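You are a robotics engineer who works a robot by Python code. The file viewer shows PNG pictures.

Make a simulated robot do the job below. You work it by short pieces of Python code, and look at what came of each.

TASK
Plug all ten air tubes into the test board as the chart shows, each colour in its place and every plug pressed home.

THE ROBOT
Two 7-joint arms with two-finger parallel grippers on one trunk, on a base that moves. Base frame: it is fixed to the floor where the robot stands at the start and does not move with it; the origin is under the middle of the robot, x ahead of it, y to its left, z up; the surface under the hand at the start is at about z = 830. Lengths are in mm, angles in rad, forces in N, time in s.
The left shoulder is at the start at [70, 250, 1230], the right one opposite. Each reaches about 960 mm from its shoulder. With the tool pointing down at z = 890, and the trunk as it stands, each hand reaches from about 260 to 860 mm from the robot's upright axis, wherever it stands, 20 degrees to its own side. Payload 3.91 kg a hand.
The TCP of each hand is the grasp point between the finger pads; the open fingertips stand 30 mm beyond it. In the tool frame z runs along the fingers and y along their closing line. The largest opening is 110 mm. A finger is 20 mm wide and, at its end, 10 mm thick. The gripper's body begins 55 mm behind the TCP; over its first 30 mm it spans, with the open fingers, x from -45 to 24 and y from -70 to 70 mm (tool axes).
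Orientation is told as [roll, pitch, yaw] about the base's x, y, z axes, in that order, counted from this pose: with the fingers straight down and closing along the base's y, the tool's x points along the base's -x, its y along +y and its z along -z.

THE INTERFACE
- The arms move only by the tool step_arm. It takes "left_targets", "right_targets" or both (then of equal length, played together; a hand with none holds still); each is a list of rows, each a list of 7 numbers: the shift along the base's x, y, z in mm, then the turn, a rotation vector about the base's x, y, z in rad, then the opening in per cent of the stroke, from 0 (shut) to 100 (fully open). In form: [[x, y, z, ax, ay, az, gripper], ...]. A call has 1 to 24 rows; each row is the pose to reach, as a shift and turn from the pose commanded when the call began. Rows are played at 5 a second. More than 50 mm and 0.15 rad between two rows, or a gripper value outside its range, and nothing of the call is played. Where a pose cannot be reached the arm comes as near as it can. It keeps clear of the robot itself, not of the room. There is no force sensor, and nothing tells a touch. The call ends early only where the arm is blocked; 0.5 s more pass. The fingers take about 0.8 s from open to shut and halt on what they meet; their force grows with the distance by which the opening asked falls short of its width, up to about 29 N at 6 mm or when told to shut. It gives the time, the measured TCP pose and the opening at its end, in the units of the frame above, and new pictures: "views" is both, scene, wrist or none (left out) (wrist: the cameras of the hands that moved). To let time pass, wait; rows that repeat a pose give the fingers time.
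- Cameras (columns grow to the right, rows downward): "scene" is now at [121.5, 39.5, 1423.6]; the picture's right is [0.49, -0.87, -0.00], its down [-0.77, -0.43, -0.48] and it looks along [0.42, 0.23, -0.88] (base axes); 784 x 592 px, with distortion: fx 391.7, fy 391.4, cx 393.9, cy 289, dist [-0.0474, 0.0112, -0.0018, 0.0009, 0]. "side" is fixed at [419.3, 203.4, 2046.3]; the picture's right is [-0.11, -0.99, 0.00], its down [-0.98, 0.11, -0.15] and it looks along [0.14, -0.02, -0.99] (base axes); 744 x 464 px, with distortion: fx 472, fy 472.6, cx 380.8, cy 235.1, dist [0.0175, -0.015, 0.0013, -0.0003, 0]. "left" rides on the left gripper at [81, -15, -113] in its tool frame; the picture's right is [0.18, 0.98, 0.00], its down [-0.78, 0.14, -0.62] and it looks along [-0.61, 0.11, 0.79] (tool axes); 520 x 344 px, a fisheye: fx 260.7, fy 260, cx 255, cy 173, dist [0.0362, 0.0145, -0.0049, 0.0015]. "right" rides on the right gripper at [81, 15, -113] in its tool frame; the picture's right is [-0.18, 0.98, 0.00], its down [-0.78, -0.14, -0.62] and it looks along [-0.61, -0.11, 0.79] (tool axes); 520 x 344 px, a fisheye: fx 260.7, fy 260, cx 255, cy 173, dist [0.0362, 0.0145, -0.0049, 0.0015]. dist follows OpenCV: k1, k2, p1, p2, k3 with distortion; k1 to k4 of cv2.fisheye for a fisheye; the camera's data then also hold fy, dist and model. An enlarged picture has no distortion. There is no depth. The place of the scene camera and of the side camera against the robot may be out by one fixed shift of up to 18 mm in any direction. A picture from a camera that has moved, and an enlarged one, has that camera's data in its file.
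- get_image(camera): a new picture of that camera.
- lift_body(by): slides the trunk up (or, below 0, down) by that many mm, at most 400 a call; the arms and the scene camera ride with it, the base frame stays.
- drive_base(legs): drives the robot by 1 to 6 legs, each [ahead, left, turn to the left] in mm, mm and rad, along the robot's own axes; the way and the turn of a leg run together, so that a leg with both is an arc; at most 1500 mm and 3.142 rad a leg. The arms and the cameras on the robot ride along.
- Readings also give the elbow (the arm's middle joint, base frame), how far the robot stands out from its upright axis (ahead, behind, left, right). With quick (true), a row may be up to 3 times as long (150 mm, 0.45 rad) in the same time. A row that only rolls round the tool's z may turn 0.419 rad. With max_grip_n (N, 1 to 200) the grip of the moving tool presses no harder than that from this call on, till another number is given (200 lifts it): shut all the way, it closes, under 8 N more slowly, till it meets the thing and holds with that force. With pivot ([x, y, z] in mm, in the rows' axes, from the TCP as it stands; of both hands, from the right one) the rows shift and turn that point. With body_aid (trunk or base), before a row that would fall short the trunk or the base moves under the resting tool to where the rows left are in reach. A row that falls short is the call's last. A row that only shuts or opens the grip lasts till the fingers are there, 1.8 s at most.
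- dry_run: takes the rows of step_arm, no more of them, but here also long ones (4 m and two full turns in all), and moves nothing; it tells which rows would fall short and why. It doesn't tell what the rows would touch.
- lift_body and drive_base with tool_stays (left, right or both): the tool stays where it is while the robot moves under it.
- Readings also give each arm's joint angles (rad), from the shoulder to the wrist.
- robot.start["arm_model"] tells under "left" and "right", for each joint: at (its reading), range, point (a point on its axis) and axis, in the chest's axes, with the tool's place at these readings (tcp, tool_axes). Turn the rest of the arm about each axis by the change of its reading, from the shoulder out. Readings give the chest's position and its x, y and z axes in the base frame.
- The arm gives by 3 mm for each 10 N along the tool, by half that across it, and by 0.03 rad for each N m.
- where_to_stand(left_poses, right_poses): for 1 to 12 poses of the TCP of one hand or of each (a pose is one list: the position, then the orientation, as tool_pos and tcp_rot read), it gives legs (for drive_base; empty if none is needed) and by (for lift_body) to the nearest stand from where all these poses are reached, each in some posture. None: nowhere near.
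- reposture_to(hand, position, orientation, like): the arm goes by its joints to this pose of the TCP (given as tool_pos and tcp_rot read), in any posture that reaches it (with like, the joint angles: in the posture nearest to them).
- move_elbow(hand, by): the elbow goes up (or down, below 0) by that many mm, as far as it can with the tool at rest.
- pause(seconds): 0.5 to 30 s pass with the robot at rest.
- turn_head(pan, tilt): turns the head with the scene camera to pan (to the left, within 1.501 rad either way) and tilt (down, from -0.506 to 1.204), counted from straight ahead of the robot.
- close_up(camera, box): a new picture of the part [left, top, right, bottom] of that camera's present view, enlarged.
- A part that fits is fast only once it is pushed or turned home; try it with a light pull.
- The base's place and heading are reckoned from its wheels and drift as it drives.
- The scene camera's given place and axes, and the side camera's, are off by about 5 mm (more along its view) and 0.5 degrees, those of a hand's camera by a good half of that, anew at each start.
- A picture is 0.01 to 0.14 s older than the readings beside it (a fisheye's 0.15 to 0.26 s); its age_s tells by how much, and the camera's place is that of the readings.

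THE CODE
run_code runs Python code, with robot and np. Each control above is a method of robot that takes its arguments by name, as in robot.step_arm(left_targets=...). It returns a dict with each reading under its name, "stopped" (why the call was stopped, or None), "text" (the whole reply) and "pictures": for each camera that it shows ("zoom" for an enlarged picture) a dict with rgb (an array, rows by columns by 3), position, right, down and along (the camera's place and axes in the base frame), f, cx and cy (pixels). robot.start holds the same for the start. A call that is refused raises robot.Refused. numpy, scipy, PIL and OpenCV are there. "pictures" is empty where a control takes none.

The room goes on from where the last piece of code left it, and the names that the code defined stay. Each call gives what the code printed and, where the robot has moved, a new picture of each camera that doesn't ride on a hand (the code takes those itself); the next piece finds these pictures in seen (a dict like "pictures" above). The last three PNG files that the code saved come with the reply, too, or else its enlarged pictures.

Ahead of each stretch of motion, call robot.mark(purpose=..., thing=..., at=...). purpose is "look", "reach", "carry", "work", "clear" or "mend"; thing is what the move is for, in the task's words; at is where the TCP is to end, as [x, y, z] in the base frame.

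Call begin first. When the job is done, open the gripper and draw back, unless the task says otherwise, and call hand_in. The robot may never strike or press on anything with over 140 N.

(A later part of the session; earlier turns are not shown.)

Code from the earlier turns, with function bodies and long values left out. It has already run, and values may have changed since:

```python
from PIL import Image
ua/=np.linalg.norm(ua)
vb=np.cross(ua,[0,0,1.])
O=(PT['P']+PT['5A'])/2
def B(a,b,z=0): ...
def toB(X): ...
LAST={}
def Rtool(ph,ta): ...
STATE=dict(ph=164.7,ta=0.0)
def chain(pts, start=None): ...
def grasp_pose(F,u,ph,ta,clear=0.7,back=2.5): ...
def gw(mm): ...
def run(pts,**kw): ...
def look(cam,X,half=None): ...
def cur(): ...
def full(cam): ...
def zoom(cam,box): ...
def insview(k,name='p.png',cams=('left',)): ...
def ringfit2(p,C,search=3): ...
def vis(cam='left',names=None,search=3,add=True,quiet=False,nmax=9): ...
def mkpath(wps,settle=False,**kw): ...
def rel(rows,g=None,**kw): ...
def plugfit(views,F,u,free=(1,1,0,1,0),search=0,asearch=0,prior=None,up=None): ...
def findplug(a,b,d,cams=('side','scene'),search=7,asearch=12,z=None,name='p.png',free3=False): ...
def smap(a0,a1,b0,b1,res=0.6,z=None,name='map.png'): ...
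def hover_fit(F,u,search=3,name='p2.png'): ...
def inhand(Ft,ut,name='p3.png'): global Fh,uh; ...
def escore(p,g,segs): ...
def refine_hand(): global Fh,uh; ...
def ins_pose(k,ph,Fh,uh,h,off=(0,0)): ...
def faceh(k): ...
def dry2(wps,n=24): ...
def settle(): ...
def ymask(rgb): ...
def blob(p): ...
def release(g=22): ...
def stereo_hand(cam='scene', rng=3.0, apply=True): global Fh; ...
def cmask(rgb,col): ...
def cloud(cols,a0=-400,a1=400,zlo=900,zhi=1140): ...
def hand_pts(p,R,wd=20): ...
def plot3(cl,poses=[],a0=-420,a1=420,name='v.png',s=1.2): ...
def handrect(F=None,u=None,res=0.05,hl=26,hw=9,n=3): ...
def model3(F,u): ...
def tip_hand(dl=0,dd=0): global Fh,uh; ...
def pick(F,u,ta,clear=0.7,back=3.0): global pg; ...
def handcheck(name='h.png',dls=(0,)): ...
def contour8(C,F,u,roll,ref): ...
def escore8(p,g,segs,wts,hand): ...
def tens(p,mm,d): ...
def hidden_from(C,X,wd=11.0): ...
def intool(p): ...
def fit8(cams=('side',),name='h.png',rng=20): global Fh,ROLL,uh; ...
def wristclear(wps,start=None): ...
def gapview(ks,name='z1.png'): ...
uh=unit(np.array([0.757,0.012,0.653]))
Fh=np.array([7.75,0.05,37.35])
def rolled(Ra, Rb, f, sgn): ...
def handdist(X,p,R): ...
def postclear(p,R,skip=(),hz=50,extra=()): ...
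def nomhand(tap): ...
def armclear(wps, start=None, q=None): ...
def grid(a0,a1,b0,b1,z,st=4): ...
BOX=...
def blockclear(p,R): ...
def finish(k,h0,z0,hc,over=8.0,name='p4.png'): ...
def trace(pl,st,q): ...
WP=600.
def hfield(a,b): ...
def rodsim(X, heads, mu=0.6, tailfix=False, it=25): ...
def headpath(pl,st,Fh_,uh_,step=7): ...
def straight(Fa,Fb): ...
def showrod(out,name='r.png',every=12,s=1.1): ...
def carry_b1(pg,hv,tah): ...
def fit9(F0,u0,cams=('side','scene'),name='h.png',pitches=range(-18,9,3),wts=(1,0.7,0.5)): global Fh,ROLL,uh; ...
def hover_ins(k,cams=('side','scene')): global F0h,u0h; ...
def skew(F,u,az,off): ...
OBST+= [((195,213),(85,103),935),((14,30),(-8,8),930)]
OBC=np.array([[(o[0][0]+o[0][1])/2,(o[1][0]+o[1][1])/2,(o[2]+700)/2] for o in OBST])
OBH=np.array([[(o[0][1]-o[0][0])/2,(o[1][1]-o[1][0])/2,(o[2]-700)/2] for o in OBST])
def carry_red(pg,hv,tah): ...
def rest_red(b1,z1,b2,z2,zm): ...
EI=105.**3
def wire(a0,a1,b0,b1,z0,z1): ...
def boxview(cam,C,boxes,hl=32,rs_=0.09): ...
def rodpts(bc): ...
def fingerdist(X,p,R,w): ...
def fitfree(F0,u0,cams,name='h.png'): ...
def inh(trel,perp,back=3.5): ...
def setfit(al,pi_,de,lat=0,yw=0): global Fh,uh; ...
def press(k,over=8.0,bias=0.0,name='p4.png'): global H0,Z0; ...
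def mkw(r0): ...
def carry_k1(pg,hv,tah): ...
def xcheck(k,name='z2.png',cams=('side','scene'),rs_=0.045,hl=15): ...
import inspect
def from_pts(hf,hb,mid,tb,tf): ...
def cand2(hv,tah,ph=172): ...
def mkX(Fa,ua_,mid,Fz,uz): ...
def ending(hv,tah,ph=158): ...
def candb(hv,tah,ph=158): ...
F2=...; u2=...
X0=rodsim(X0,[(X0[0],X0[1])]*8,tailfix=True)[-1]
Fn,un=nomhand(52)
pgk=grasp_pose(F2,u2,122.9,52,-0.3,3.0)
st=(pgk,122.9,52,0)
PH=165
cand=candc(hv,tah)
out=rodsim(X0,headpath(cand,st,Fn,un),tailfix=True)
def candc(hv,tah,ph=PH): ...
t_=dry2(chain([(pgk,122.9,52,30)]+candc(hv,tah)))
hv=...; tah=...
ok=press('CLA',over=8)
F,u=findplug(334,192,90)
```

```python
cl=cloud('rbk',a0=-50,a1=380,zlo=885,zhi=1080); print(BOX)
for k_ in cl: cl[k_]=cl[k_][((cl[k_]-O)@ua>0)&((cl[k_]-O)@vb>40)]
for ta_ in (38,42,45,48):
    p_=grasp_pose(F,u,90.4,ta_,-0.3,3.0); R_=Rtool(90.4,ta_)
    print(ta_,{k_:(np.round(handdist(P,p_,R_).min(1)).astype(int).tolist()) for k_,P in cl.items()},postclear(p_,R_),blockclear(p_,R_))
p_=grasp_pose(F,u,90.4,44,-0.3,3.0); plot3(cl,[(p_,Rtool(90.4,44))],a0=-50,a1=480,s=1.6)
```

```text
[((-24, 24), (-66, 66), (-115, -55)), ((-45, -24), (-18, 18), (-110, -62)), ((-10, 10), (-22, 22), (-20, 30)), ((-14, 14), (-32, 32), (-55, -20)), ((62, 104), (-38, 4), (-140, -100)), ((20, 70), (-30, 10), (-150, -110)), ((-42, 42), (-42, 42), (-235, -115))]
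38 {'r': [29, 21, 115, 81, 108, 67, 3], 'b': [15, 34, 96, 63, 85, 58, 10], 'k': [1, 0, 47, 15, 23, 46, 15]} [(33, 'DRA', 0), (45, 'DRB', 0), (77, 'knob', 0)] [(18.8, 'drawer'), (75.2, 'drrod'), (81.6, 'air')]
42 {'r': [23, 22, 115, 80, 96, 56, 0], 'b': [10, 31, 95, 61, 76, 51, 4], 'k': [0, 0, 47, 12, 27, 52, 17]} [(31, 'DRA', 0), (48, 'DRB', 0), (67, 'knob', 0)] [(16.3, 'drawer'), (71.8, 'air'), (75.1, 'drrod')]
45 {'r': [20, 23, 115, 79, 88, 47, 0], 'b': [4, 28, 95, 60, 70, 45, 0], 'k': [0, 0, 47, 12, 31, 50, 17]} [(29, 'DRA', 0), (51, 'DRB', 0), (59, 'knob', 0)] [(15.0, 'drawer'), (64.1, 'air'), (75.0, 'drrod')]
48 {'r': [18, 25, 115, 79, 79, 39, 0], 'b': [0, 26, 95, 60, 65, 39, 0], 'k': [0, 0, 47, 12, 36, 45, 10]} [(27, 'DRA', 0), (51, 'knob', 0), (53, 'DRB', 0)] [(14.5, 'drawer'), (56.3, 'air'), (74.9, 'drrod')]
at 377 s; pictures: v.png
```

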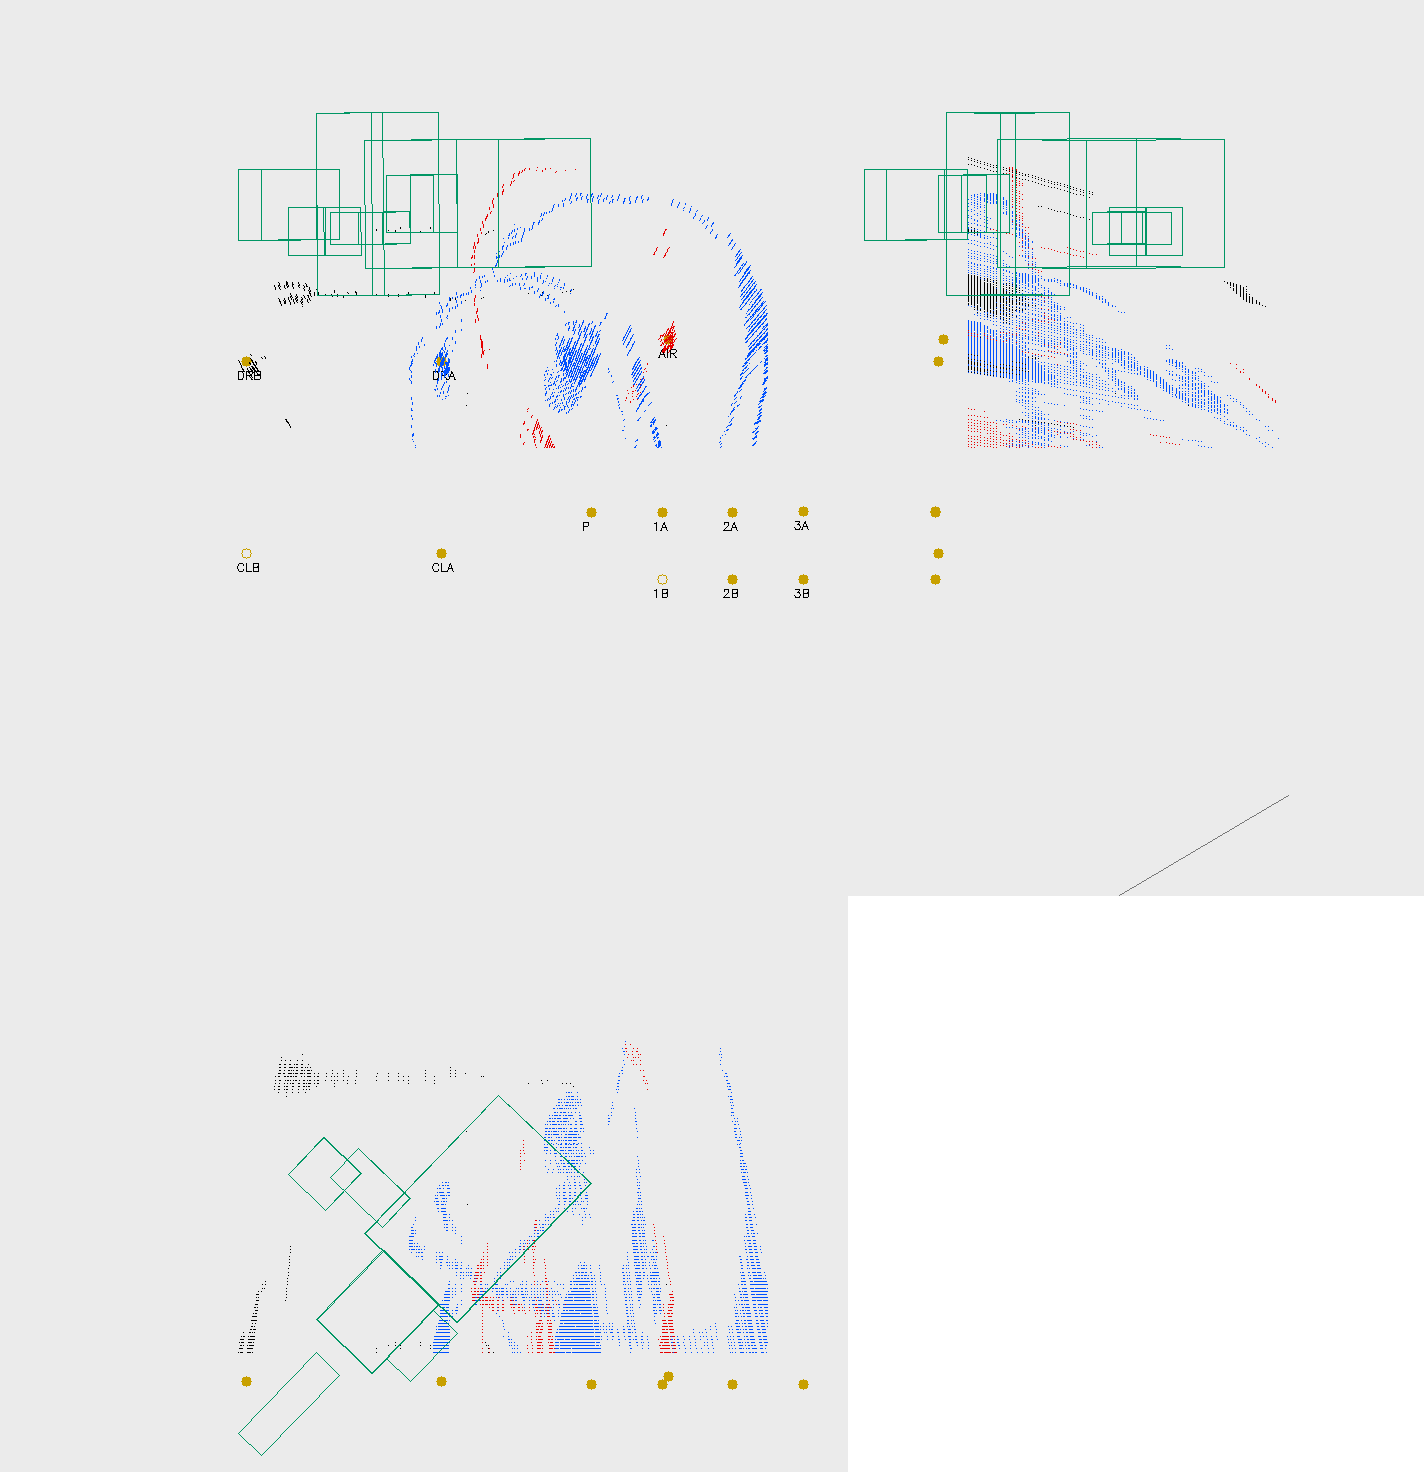

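```python
TA=43; tp,tR=cur(); ph=90.4; pg=grasp_pose(F,u,ph,TA,-0.3,3.0)
r0=(tp-38*tR[:,2]+[0,0,6],STATE['ph'],STATE['ta'],gw(22))
rplan=[r0,(B(330,-85,948),148,-16,gw(26)),(B(455,40,955),114,14,gw(30)),(B(425,192,935),92,34,gw(30)),(pg+[0,0,45]+35*ua+4*vb,ph,TA-1,gw(30)),(pg+[0,0,22]+6*ua,ph,TA,gw(30))]
q=trace(rplan+[(pg,ph,TA,30)],(tp,STATE['ph'],STATE['ta'],gw(22)),LAST['left_joint angles']); print(dry2(chain(rplan+[(pg,ph,TA,30)])))
k1pts=np.array([B(*x) for x in [(326,94,895),(324,95,915),(312,97,935),(290,99,952),(250,103,975),(200,107,990)]]); k1pts=np.vstack([np.linspace(k1pts[i],k1pts[i+1],6) for i in range(5)])
print([int(handdist(k1pts,p_,R_).min()) for p_,R_,g_ in mkpath([(tp,tR,0)]+chain(rplan+[(pg,ph,TA,30)]),vmax=30)])
X0=straight(toB(F),(-179,192,826.5)); Fn,un=nomhand(TA); st=(pg,ph,TA,0); PH=160
hv,tah=ins_pose('1B',PH,Fn,un,17); print(toB(hv),tah,postclear(hv,Rtool(PH,tah)))
def candk(hv,tah,ph=PH): return [(B(380,200,872),90,43,0),(B(560,205,925),90,42,0),(B(655,200,1080),88,32,0),(B(655,120,1240),84,15,0),(B(625,-30,1312),83,6,0),(B(595,-150,1315),85,3,0),(B(555,-172,1255),92,1,0),(B(482,-155,1120),120,9,0),(B(350,-145,1012),150,14,0),(B(185,-118,932),164,-12,0),(hv+[0,0,10]-22*vb+26*ua,ph,tah+4,0),(hv,ph,tah,0)]
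cand=candk(hv,tah); out=rodsim(X0,headpath(cand,st,Fn,un)); showrod(out,every=12); print('max tail z %.0f'%max(X[-1,2] for X in out))
q=trace(cand,st,q)
```

```text
[216. -68. 937.] 165 -38 q [ 1.    1.28 -2.12  2.32 -0.22 -1.04  1.84] margin 0.20 j4 worst 0 elbow [ 547. -159. 1302.] wrist [ 246. -181. 1087.]
[330. -85. 948.] 148 -16 q [ 1.17  1.64 -2.09  2.24  0.67 -0.65  0.73] margin 0.19 j4 worst 0 elbow [ 599. -267. 1376.] wrist [ 358. -129. 1131.]
[455.  40. 955.] 114 14 q [ 1.28  1.45 -1.92  1.75  1.27 -1.17 -0.46] margin 0.30 j4 worst 0 elbow [ 574. -196. 1356.] wrist [ 413.   59. 1139.]
[425. 192. 935.] 92 34 q [ 1.3   1.01 -1.97  1.31  1.11 -1.34 -0.73] margin 0.60 j3 worst 0 elbow [ 468.  -62. 1313.] wrist [ 319.  196. 1093.]
[338. 196. 894.] 90.4 42 q [ 1.23  0.77 -2.    1.21  1.06 -1.45 -0.58] margin 0.56 j6 worst 0 elbow [ 392.  -20. 1275.] wrist [ 211.  197. 1035.]
[309. 192. 871.] 90.4 43 q [ 1.19  0.69 -2.    1.16  1.06 -1.45 -0.54] margin 0.55 j6 worst 0 elbow [ 365.  -13. 1256.] wrist [ 180.  193. 1010.]
[303. 192. 849.] 90.4 43 q [ 1.15  0.65 -2.    1.09  1.06 -1.42 -0.55] margin 0.56 j3 worst 0 elbow [ 350.  -12. 1241.] wrist [174. 193. 988.]
every row is in reach
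[148, 149, 148, 147, 148, 147, 138, 126, 120, 119, 116, 112, 101, 85, 76, 77, 70, 58, 39, 30, 27, 24, 29, 35]
[ 74.04 -64.05 912.32] -46.99999999999999 [(17, '2B', 2), (29, '1A', 2), (33, 'P', 2)]
tail face [ 503. -152.  826.] dir 104 back z 826
max tail z 838
[380. 200. 872.] 90 43 q [ 1.19  0.78 -2.02  1.13  1.04 -1.37 -0.63] margin 0.55 j3 worst 0 elbow [ 398.  -27. 1264.] wrist [ 250.  200. 1011.]
[560. 205. 925.] 90 42 q [ 1.25  1.04 -2.03  1.06  1.04 -1.19 -0.91] margin 0.54 j3 worst 0 elbow [ 480.  -75. 1305.] wrist [ 433.  205. 1066.]
[ 655.  200. 1080.] 88 32 q [ 1.53  1.33 -1.93  1.14  1.15 -1.27 -1.36] margin 0.55 j3 worst 0 elbow [ 551. -151. 1370.] wrist [ 554.  196. 1241.]
[ 655.  120. 1240.] 84 15 q [ 1.82  1.62 -1.7   1.38  1.27 -1.67 -1.68] margin 0.34 j6 worst 0 elbow [ 595. -253. 1380.] wrist [ 606.  115. 1424.]
[ 625.  -30. 1312.] 83 6 q [ 1.71  1.93 -1.34  1.74  1.47 -1.93 -1.66] margin 0.08 j6 worst 0 elbow [ 609. -378. 1368.] wrist [ 605.  -32. 1501.]
[ 595. -150. 1315.] 85 3 q [ 1.4   2.29 -1.18  2.01  1.74 -1.75 -1.64] margin 0.09 j6 worst 0 elbow [ 576. -514. 1432.] wrist [ 585. -151. 1505.]
[ 555. -172. 1255.] 92 1 q [ 1.4   2.37 -1.34  2.17  1.72 -1.6  -1.45] margin 0.20 j2 worst 0 elbow [ 563. -542. 1433.] wrist [ 552. -172. 1445.]
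[ 482. -155. 1120.] 120 9 q [ 1.36  2.16 -1.71  2.34  1.35 -1.39 -0.57] margin 0.17 j4 worst 0 elbow [ 594. -464. 1422.] wrist [ 456. -140. 1308.]
[ 350. -145. 1012.] 150 14 q [ 1.33  1.67 -2.02  2.35  1.2  -1.3   0.5 ] margin 0.14 j4 worst 0 elbow [ 601. -276. 1378.] wrist [ 327. -105. 1196.]
[ 185. -118.  932.] 164 -12 q [ 1.1   1.17 -2.08  2.35  0.47 -1.1   1.54] margin 0.13 j4 worst 0 elbow [ 519. -122. 1295.] wrist [ 196. -156. 1118.]
[100. -86. 922.] 160 -43 q [ 0.88  0.94 -2.04  2.28 -0.27 -1.3   1.85] margin 0.16 j4 worst 0 elbow [ 462.  -97. 1216.] wrist [ 144. -208. 1061.]
[ 74. -64. 912.] 160 -47 q [ 0.87  0.87 -2.02  2.2  -0.31 -1.31  1.87] margin 0.28 j4 worst 0 elbow [ 439.  -86. 1200.] wrist [ 121. -195. 1042.]
at 377 s; pictures: scene, side, r.png
```

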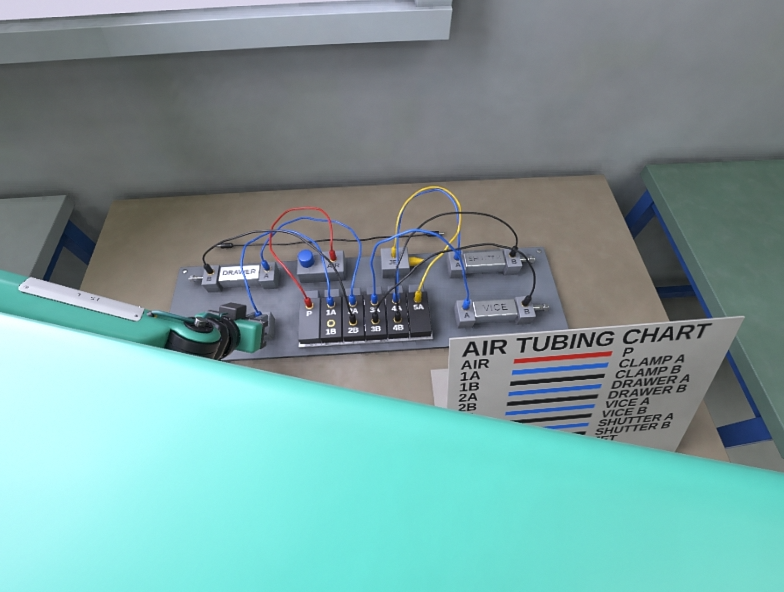

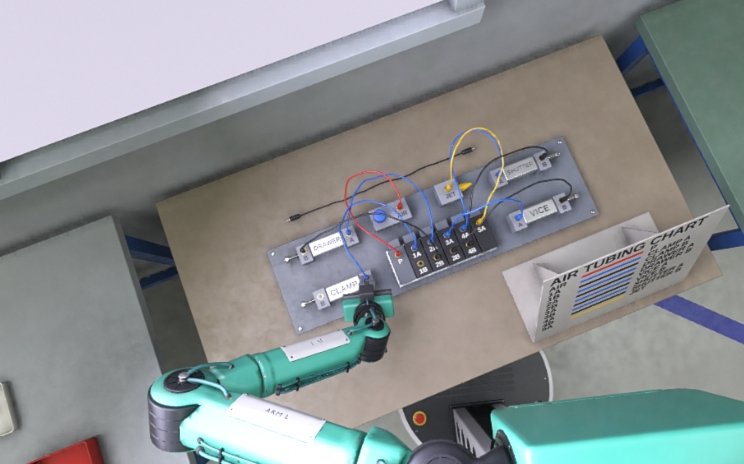

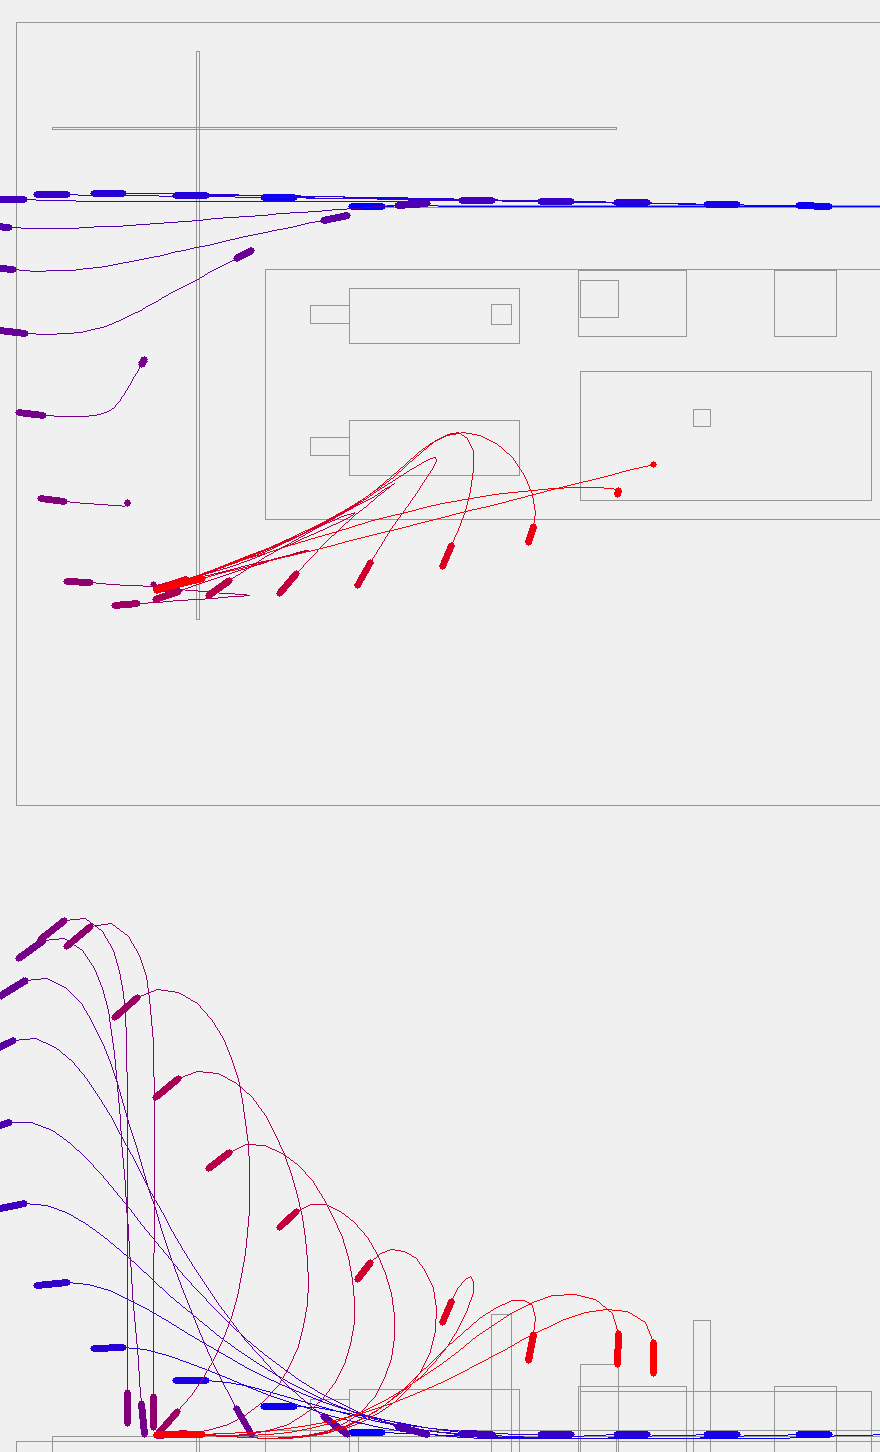

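```python
rplan[0]=release(22)
robot.mark(purpose='reach',thing='plug of the last black tube',at=list(map(float,pg)))
ok=run(rplan,settle=True)
if ok: F2,u2,s=hover_fit(F,u,search=4)
smap(-250,520,-120,330,0.6,name='p.png')
```

```text
t 377.9 left [465.7, 227.3, 903.3] [-0.006, -0.663, 0.005] w 21.7 q [0.976, 1.204, -2.105, 2.206, -0.225, -1.0, 1.885] elbow [289.7, 514.7, 1281.1] chest [94.1, -104.0, 1380.1]
err [-1.08 -1.58 -0.71] [-0.1   2.25 -1.66]
t 382.4 left [666.1, 383.8, 870.3] [-0.003, 0.751, -1.301] w 29.5 q [1.192, 0.703, -1.991, 1.185, 1.044, -1.468, -0.529] elbow [453.6, 390.9, 1256.1] chest [96.4, -105.1, 1380.8]
left rings [] rms 0.00 visual-reading [0.2  0.18 0.43] [ 1.82 -0.58  0.96]
hand cam plug [334.22 193.69 826.55] dir 89.6 score 0.68 moved [1.73 0.77 0.  ]
at 382 s; pictures: scene, side, p2.png, p.png
```

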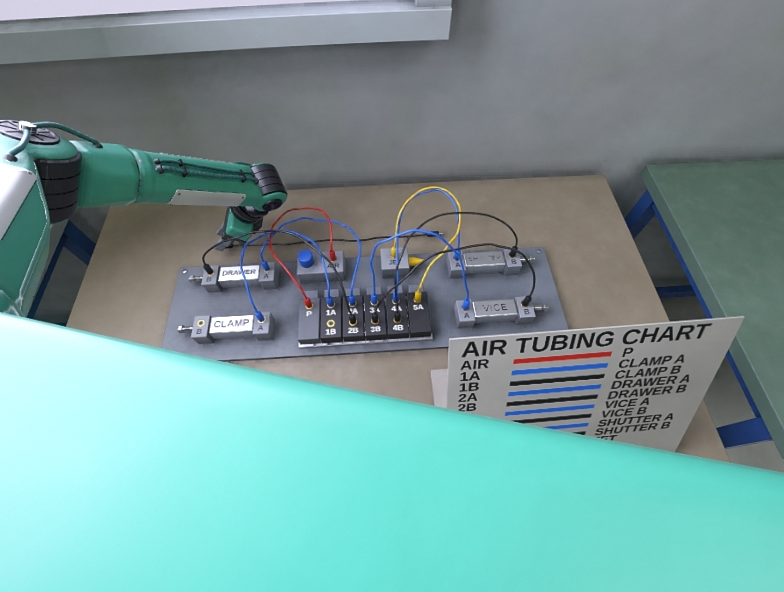

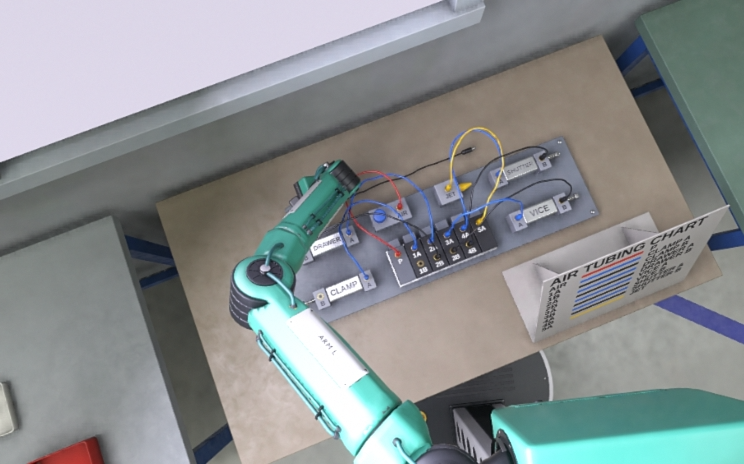

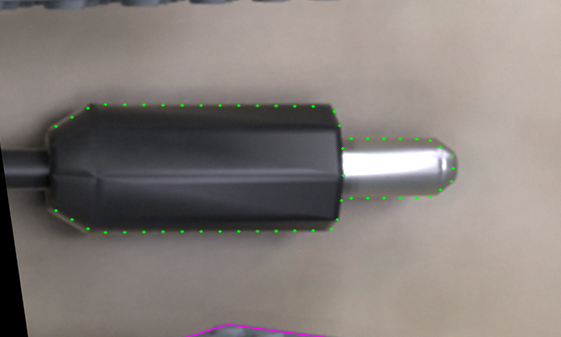

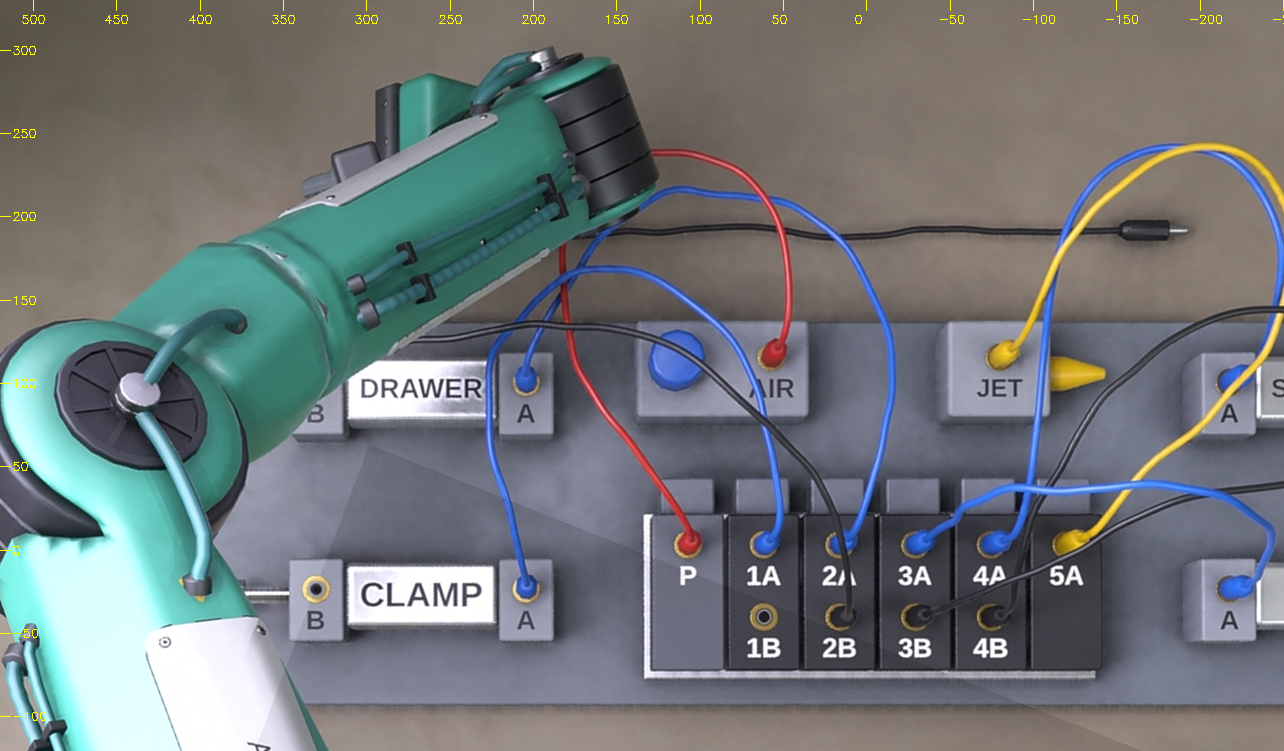

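```python
def candk(hv,tah,ph=PH): return [(B(380,200,872),90,43,0),(B(560,205,925),90,42,0),(B(655,200,1080),88,32,0),(B(655,120,1240),84,15,0),(B(628,-30,1305),83,5,0),(B(597,-148,1313),85,3,0),(B(555,-172,1255),92,1,0),(B(482,-155,1120),116,9,0),(B(350,-150,1008),136,14,0),(B(188,-124,930),154,-12,0),(hv+[0,0,10]-22*vb+26*ua,ph,tah+4,0),(hv,ph,tah,0)]
pgk=grasp_pose(F2,u2,89.6,TA,-0.3,3.0); q=trace(candk(hv,tah)[6:],(*candk(hv,tah)[5],),np.array([1.4,2.29,-1.18,2.01,1.74,-1.75,-1.64]))
t_=dry2(chain([(pgk,89.6,TA,30)]+candk(hv,tah))); print(t_)
if 'every row' in t_:
    ok=pick(F2,u2,TA,clear=-0.3,back=3.0); print(ok,Fh,uh)
    if ok:
        hv,tah=ins_pose('1B',PH,Fh,uh,17); plan=candk(hv,tah)
        robot.mark(purpose='carry',thing='black plug to valve port 1B',at=list(map(float,hv)))
        ok=run(plan,vmax=34)
        if ok: settle(); hover_ins('1B'); xcheck('1B')
        smap(-100,660,-360,300,0.7,name='p.png')
```

```text
[ 555. -172. 1255.] 92 1 q [ 1.4   2.37 -1.34  2.17  1.72 -1.6  -1.46] margin 0.19 j2 worst 0 elbow [ 560. -542. 1433.] wrist [ 552. -172. 1445.]
[ 482. -155. 1120.] 116 9 q [ 1.36  2.17 -1.72  2.34  1.33 -1.39 -0.64] margin 0.17 j4 worst 0 elbow [ 592. -466. 1423.] wrist [ 455. -142. 1308.]
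[ 350. -150. 1008.] 136 14 q [ 1.32  1.66 -2.05  2.37  1.11 -1.3   0.32] margin 0.12 j4 worst 0 elbow [ 599. -272. 1378.] wrist [ 318. -117. 1192.]
[ 188. -124.  930.] 154 -12 q [ 1.09  1.2  -2.09  2.36  0.45 -1.04  1.36] margin 0.12 j4 worst 0 elbow [ 526. -130. 1300.] wrist [ 205. -159. 1116.]
[100. -86. 922.] 160 -43 q [ 0.83  0.96 -1.99  2.28 -0.28 -1.29  1.82] margin 0.15 j4 worst 0 elbow [ 467. -105. 1212.] wrist [ 144. -208. 1061.]
[ 74. -64. 912.] 160 -47 q [ 0.83  0.88 -1.97  2.2  -0.32 -1.3   1.84] margin 0.28 j4 worst 0 elbow [ 444.  -94. 1195.] wrist [ 122. -195. 1042.]
every row is in reach
err [ 0.62  0.04 -0.01] [2.64 3.73 4.5 ]
t 383.5 left [670.7, 380.3, 849.0] [-0.004, 0.754, -1.309] w 29.5 q [1.152, 0.66, -1.986, 1.11, 1.038, -1.436, -0.545] elbow [457.5, 376.7, 1239.9] chest [96.5, -105.2, 1380.8]
t 384.1 left [670.4, 380.0, 850.1] [0.009, 0.754, -1.3] w 11.3 q [1.154, 0.663, -1.988, 1.117, 1.031, -1.435, -0.534] elbow [455.2, 377.3, 1242.1] chest [96.4, -105.2, 1380.8]
in hand [ 6.23  0.   37.74] shift -0.72 score 0.49 corner behind face 2.6
True [ 6.23  0.   37.74] [0.73 0.   0.68]
err [-2.48 -1.    0.47] [ 7.07  2.14 -0.17]
t 396.4 left [479.8, 90.1, 912.4] [0.01, -0.814, -0.09] w 12.0 q [0.838, 0.873, -1.977, 2.21, -0.309, -1.326, 1.838] elbow [355.5, 440.1, 1191.7] chest [93.4, -104.5, 1379.2]
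left rings ['1B'] rms 0.07 visual-reading [-0.17 -0.57  0.69] [-1.1  -1.34  0.71]
-12 along 1.3 roll 18 hand 0.565 depth 0.0 [0.46 0.51] total 1.143
-9 along 0.5 roll 16 hand 0.590 depth 1.0 [0.47 0.5 ] total 1.171
-6 along 0.8 roll 44 hand 0.592 depth 1.5 [0.55 0.53] total 1.238
-3 along 0.9 roll 41 hand 0.609 depth 1.5 [0.57 0.54] total 1.275
0 along 1.1 roll 8 hand 0.575 depth 2.0 [0.56 0.49] total 1.208
3 along 1.0 roll -0 hand 0.552 depth 2.5 [0.58 0.52] total 1.207
6 along 0.7 roll 8 hand 0.549 depth 2.5 [0.54 0.49] total 1.166
[(np.float64(1.285), -4.2, 1.5), (np.float64(1.278), -4.5, 1.3), (np.float64(1.261), -3.4, 1.4)]
along 1.00 pitch -4.2 roll 40 lat -0.25 yaw 1.0 depth 1.48 corner behind face 3.2
tip-socket (a,b,z) [ 0.89 -3.27  3.92] face h 16.18 tilt [-73.21  28.25]
at 397 s; pictures: scene, side, h.png, z2.png, p.png
```

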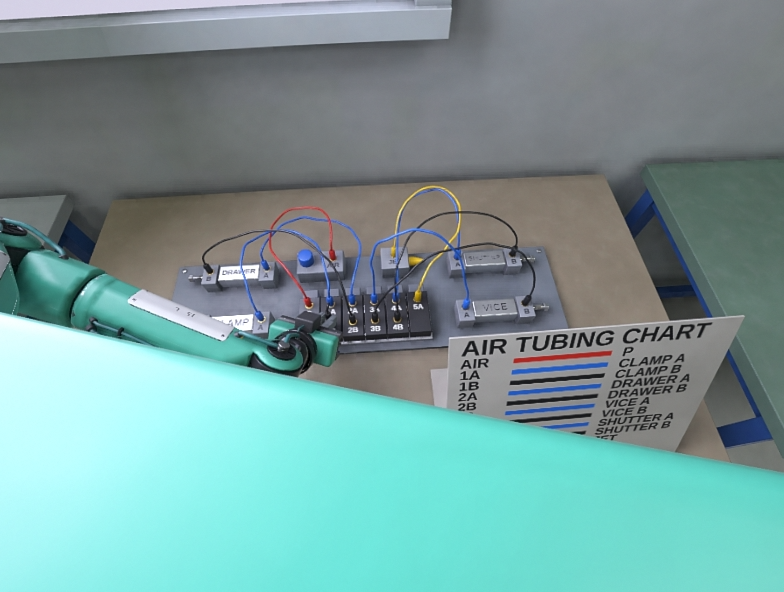

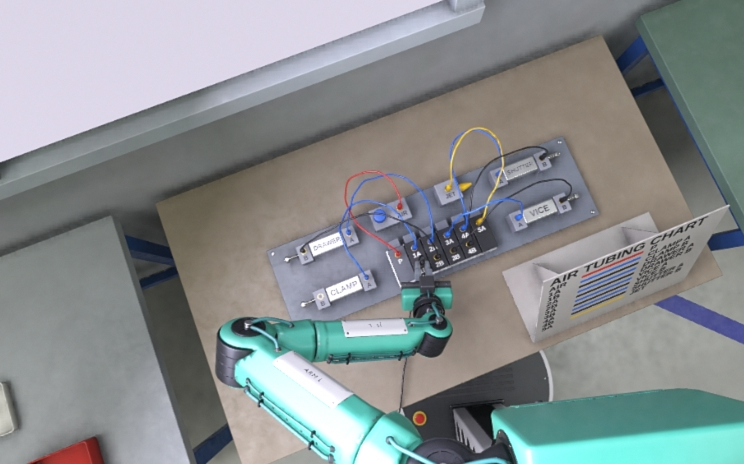

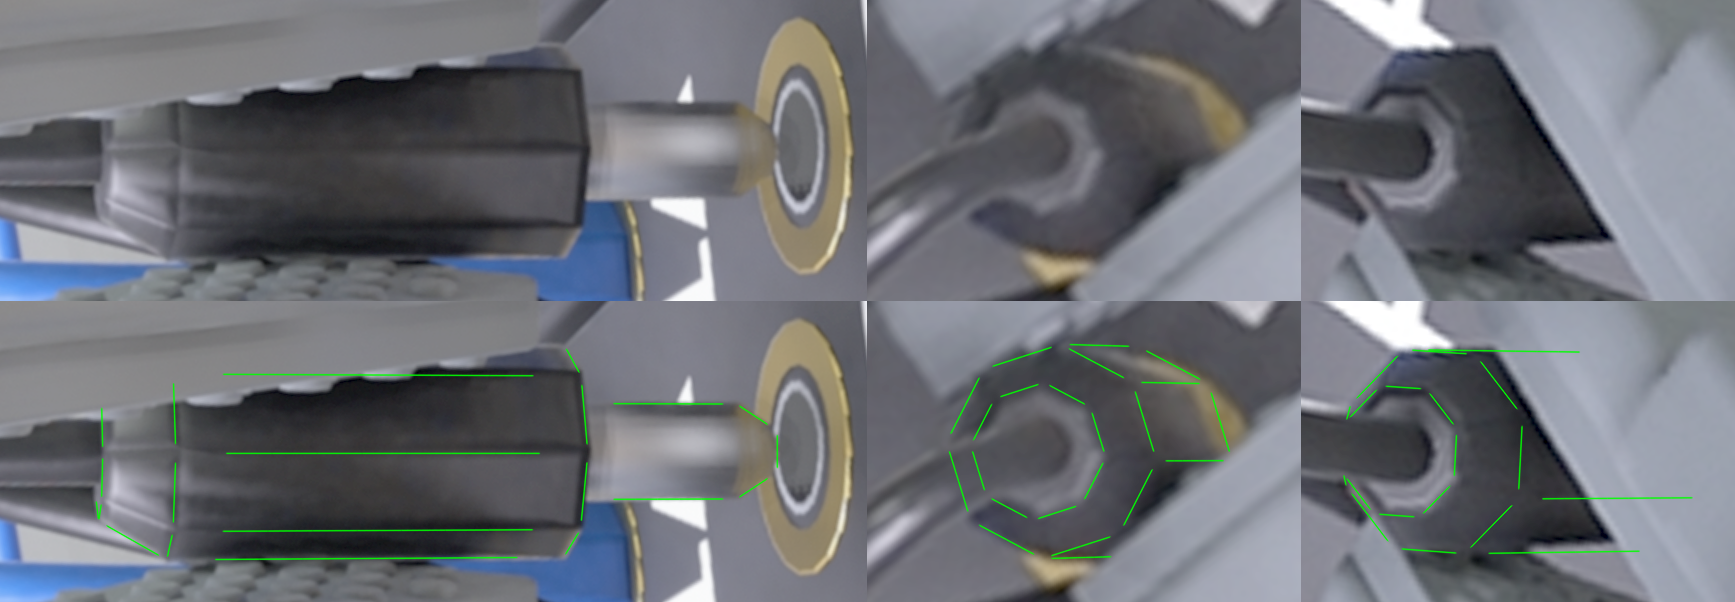

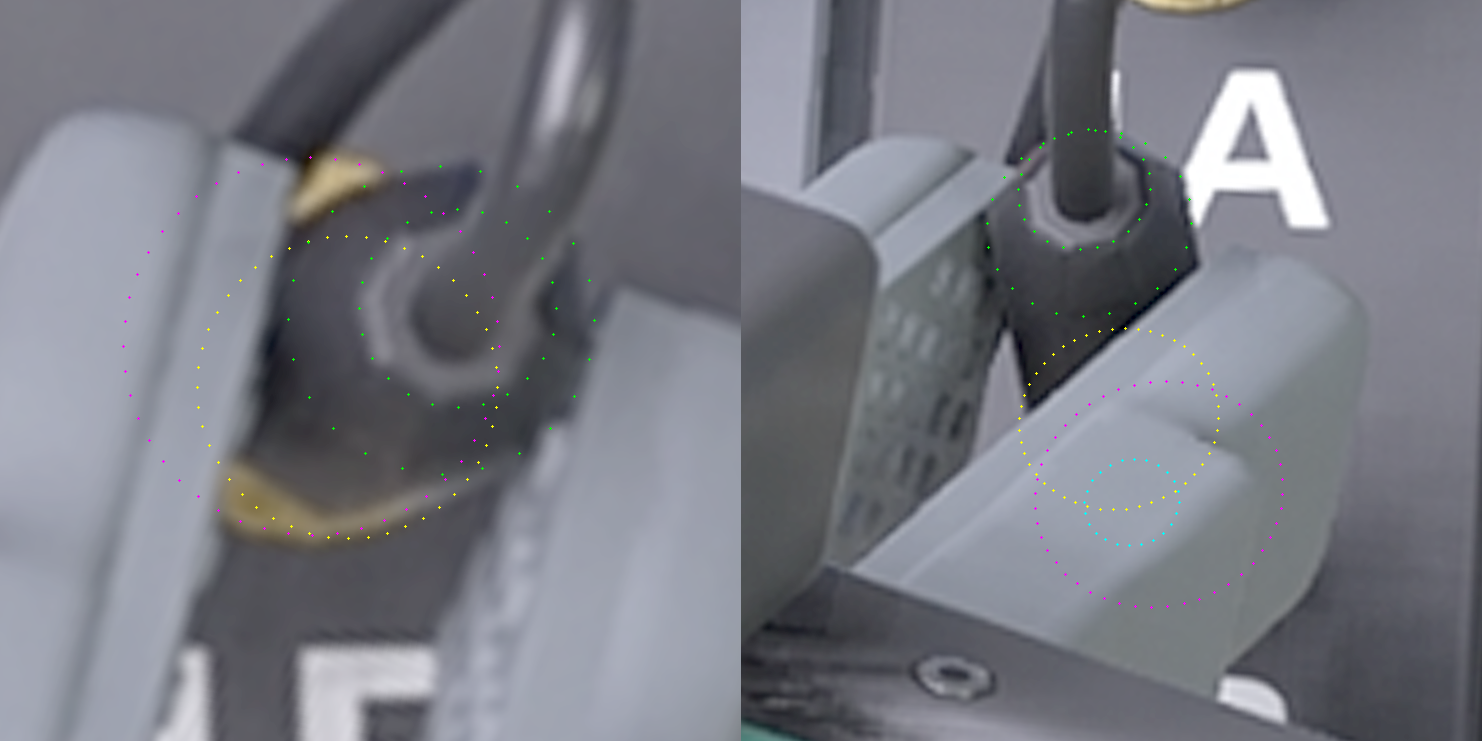

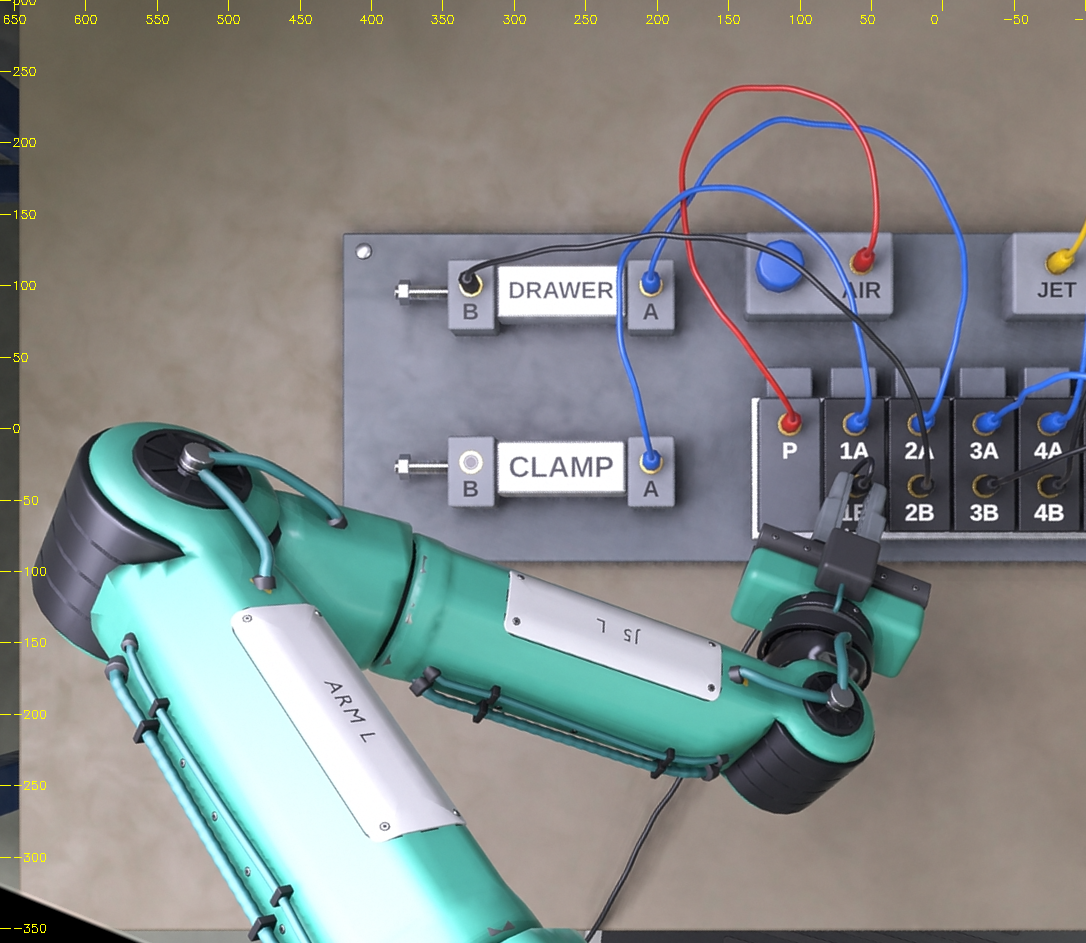

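```python
smap(60,420,-480,-180,0.35,name='p.png')
ims=[robot.get_image(camera=c)['pictures'][c]['rgb'] for c in ('left','right')]
Image.fromarray(np.hstack(ims)).resize((1560,516)).save('p2.png')
print(toB(np.array(LAST['right_tool_pos'])) if 'right_tool_pos' in LAST else LAST.keys()); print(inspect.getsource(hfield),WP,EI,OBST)
pz=look('scene',B(90,-70,880),None); Image.fromarray(pz['rgb']).save('p3.png')
```

```text
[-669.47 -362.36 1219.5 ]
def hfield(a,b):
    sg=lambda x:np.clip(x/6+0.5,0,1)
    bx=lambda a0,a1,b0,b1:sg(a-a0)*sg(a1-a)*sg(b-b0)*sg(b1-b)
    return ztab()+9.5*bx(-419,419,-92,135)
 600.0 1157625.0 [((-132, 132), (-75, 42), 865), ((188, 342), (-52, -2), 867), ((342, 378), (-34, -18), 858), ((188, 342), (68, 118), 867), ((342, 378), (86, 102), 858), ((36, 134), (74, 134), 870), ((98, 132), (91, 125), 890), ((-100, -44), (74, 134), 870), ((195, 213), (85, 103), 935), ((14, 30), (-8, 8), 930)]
at 397 s; pictures: p.png, p2.png, p3.png
```

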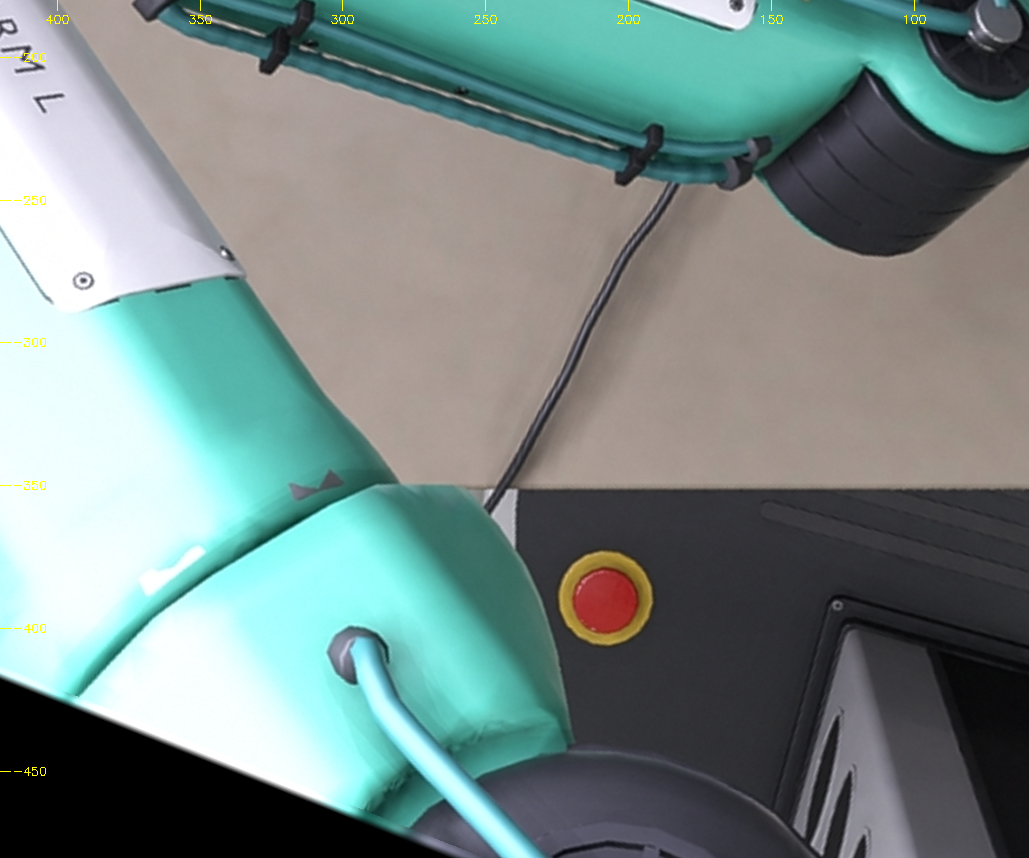

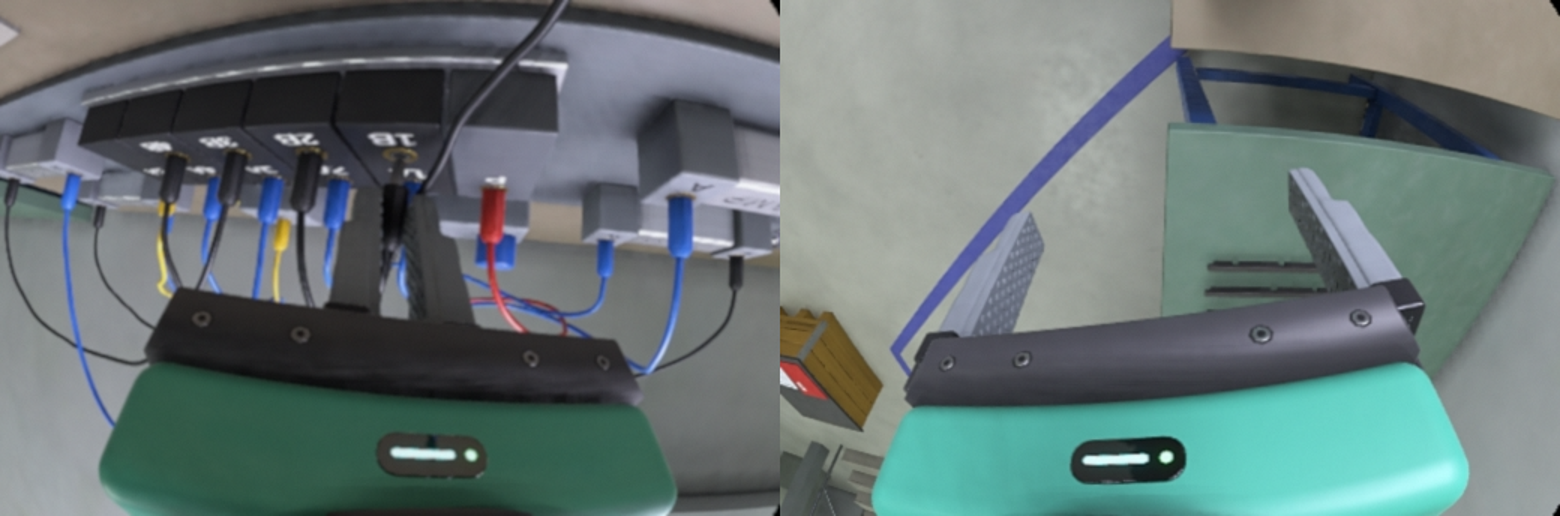

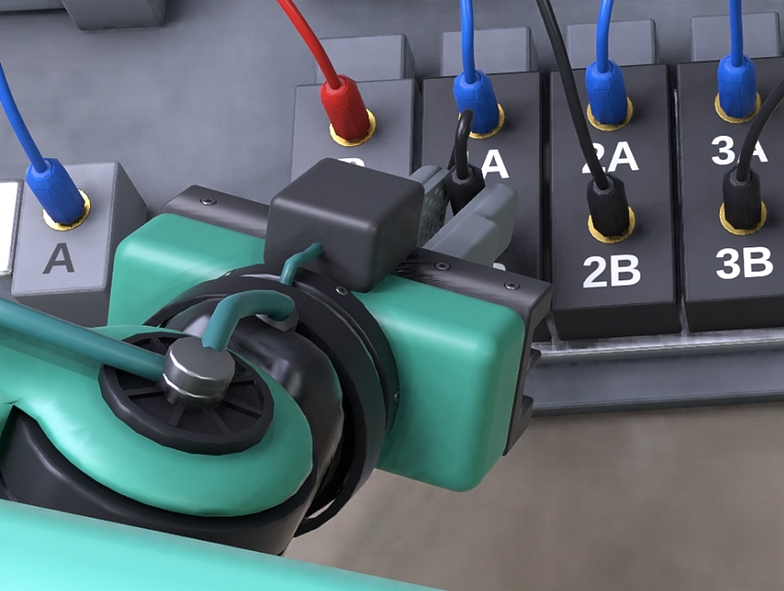

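```python
tp,tR=cur(); Fw=toB(tp+tR@Fh); Bw=toB(tp+tR@(Fh-28*uh)); print(Fw,Bw)
X0=from_pts(Fw,Bw,[(64,-36,925),(68,-20,918),(76,-22,895),(82,-50,874),(110,-110,850),(160,-210,830),(210,-285,823),(245,-352,823)],(260,-381,826.5),(273,-406,826.5))
OBC[8]=[204,-26,830]; OBH[8]=[7,7,100]
X0=rodsim(X0,[(X0[0],X0[1])]*3)[-1]
st=(tp,STATE['ph'],STATE['ta'],0)
mend=[(B(100,-82,945),160,-30,0),(B(205,-92,1010),160,8,0),(B(350,-55,1075),140,24,0),(B(490,-5,1100),108,22,0)]
out=rodsim(X0,headpath(mend,st,Fh,uh)); showrod(out,every=8); X1=out[-1]
q=trace(mend,st,LAST['left_joint angles']); print(dry2(chain(mend)))
cl=cloud('b',a0=0,a1=300,zlo=885,zhi=1080)
cla=np.array([B(*x) for x in [(204,-26,895),(206,-20,930),(212,0,965),(218,30,985),(218,80,985),(200,120,970)]]); cla=np.vstack([np.linspace(cla[i],cla[i+1],6) for i in range(5)])
print([int(handdist(cla,p_,R_).min()) for p_,R_,g_ in mkpath([(tp,tR,0)]+chain(mend),vmax=30)])
```

```text
[ 66.33 -44.49 880.73] [ 65.03 -42.72 908.64]
length 478.41727289065824
tail face [ 284. -323.  826.] dir -158 back z 829
[100. -82. 945.] 160 -30 q [ 0.98  0.98 -1.96  2.34  0.13 -1.25  1.68] margin 0.18 j4 worst 0 elbow [ 468.  -89. 1243.] wrist [ 132. -171. 1110.]
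[ 205.  -92. 1010.] 160 8 q [ 1.33  1.25 -1.94  2.32  1.22 -1.27  1.05] margin 0.14 j4 worst 0 elbow [ 533. -129. 1340.] wrist [ 196.  -67. 1198.]
[ 350.  -55. 1075.] 140 24 q [ 1.5   1.49 -1.9   2.16  1.45 -1.65  0.26] margin 0.21 j4 worst 0 elbow [ 579. -207. 1372.] wrist [ 300.    4. 1249.]
[ 490.   -5. 1100.] 108 22 q [ 1.54  1.71 -1.84  2.01  1.21 -1.61 -0.64] margin 0.34 j6 worst 0 elbow [ 603. -290. 1377.] wrist [ 422.   17. 1276.]
every row is in reach
[86, 88, 87, 73, 62, 61, 70, 80, 90, 103, 119, 140, 156, 173, 192, 213, 236, 251, 259]
at 397 s; pictures: scene, side, r.png
```

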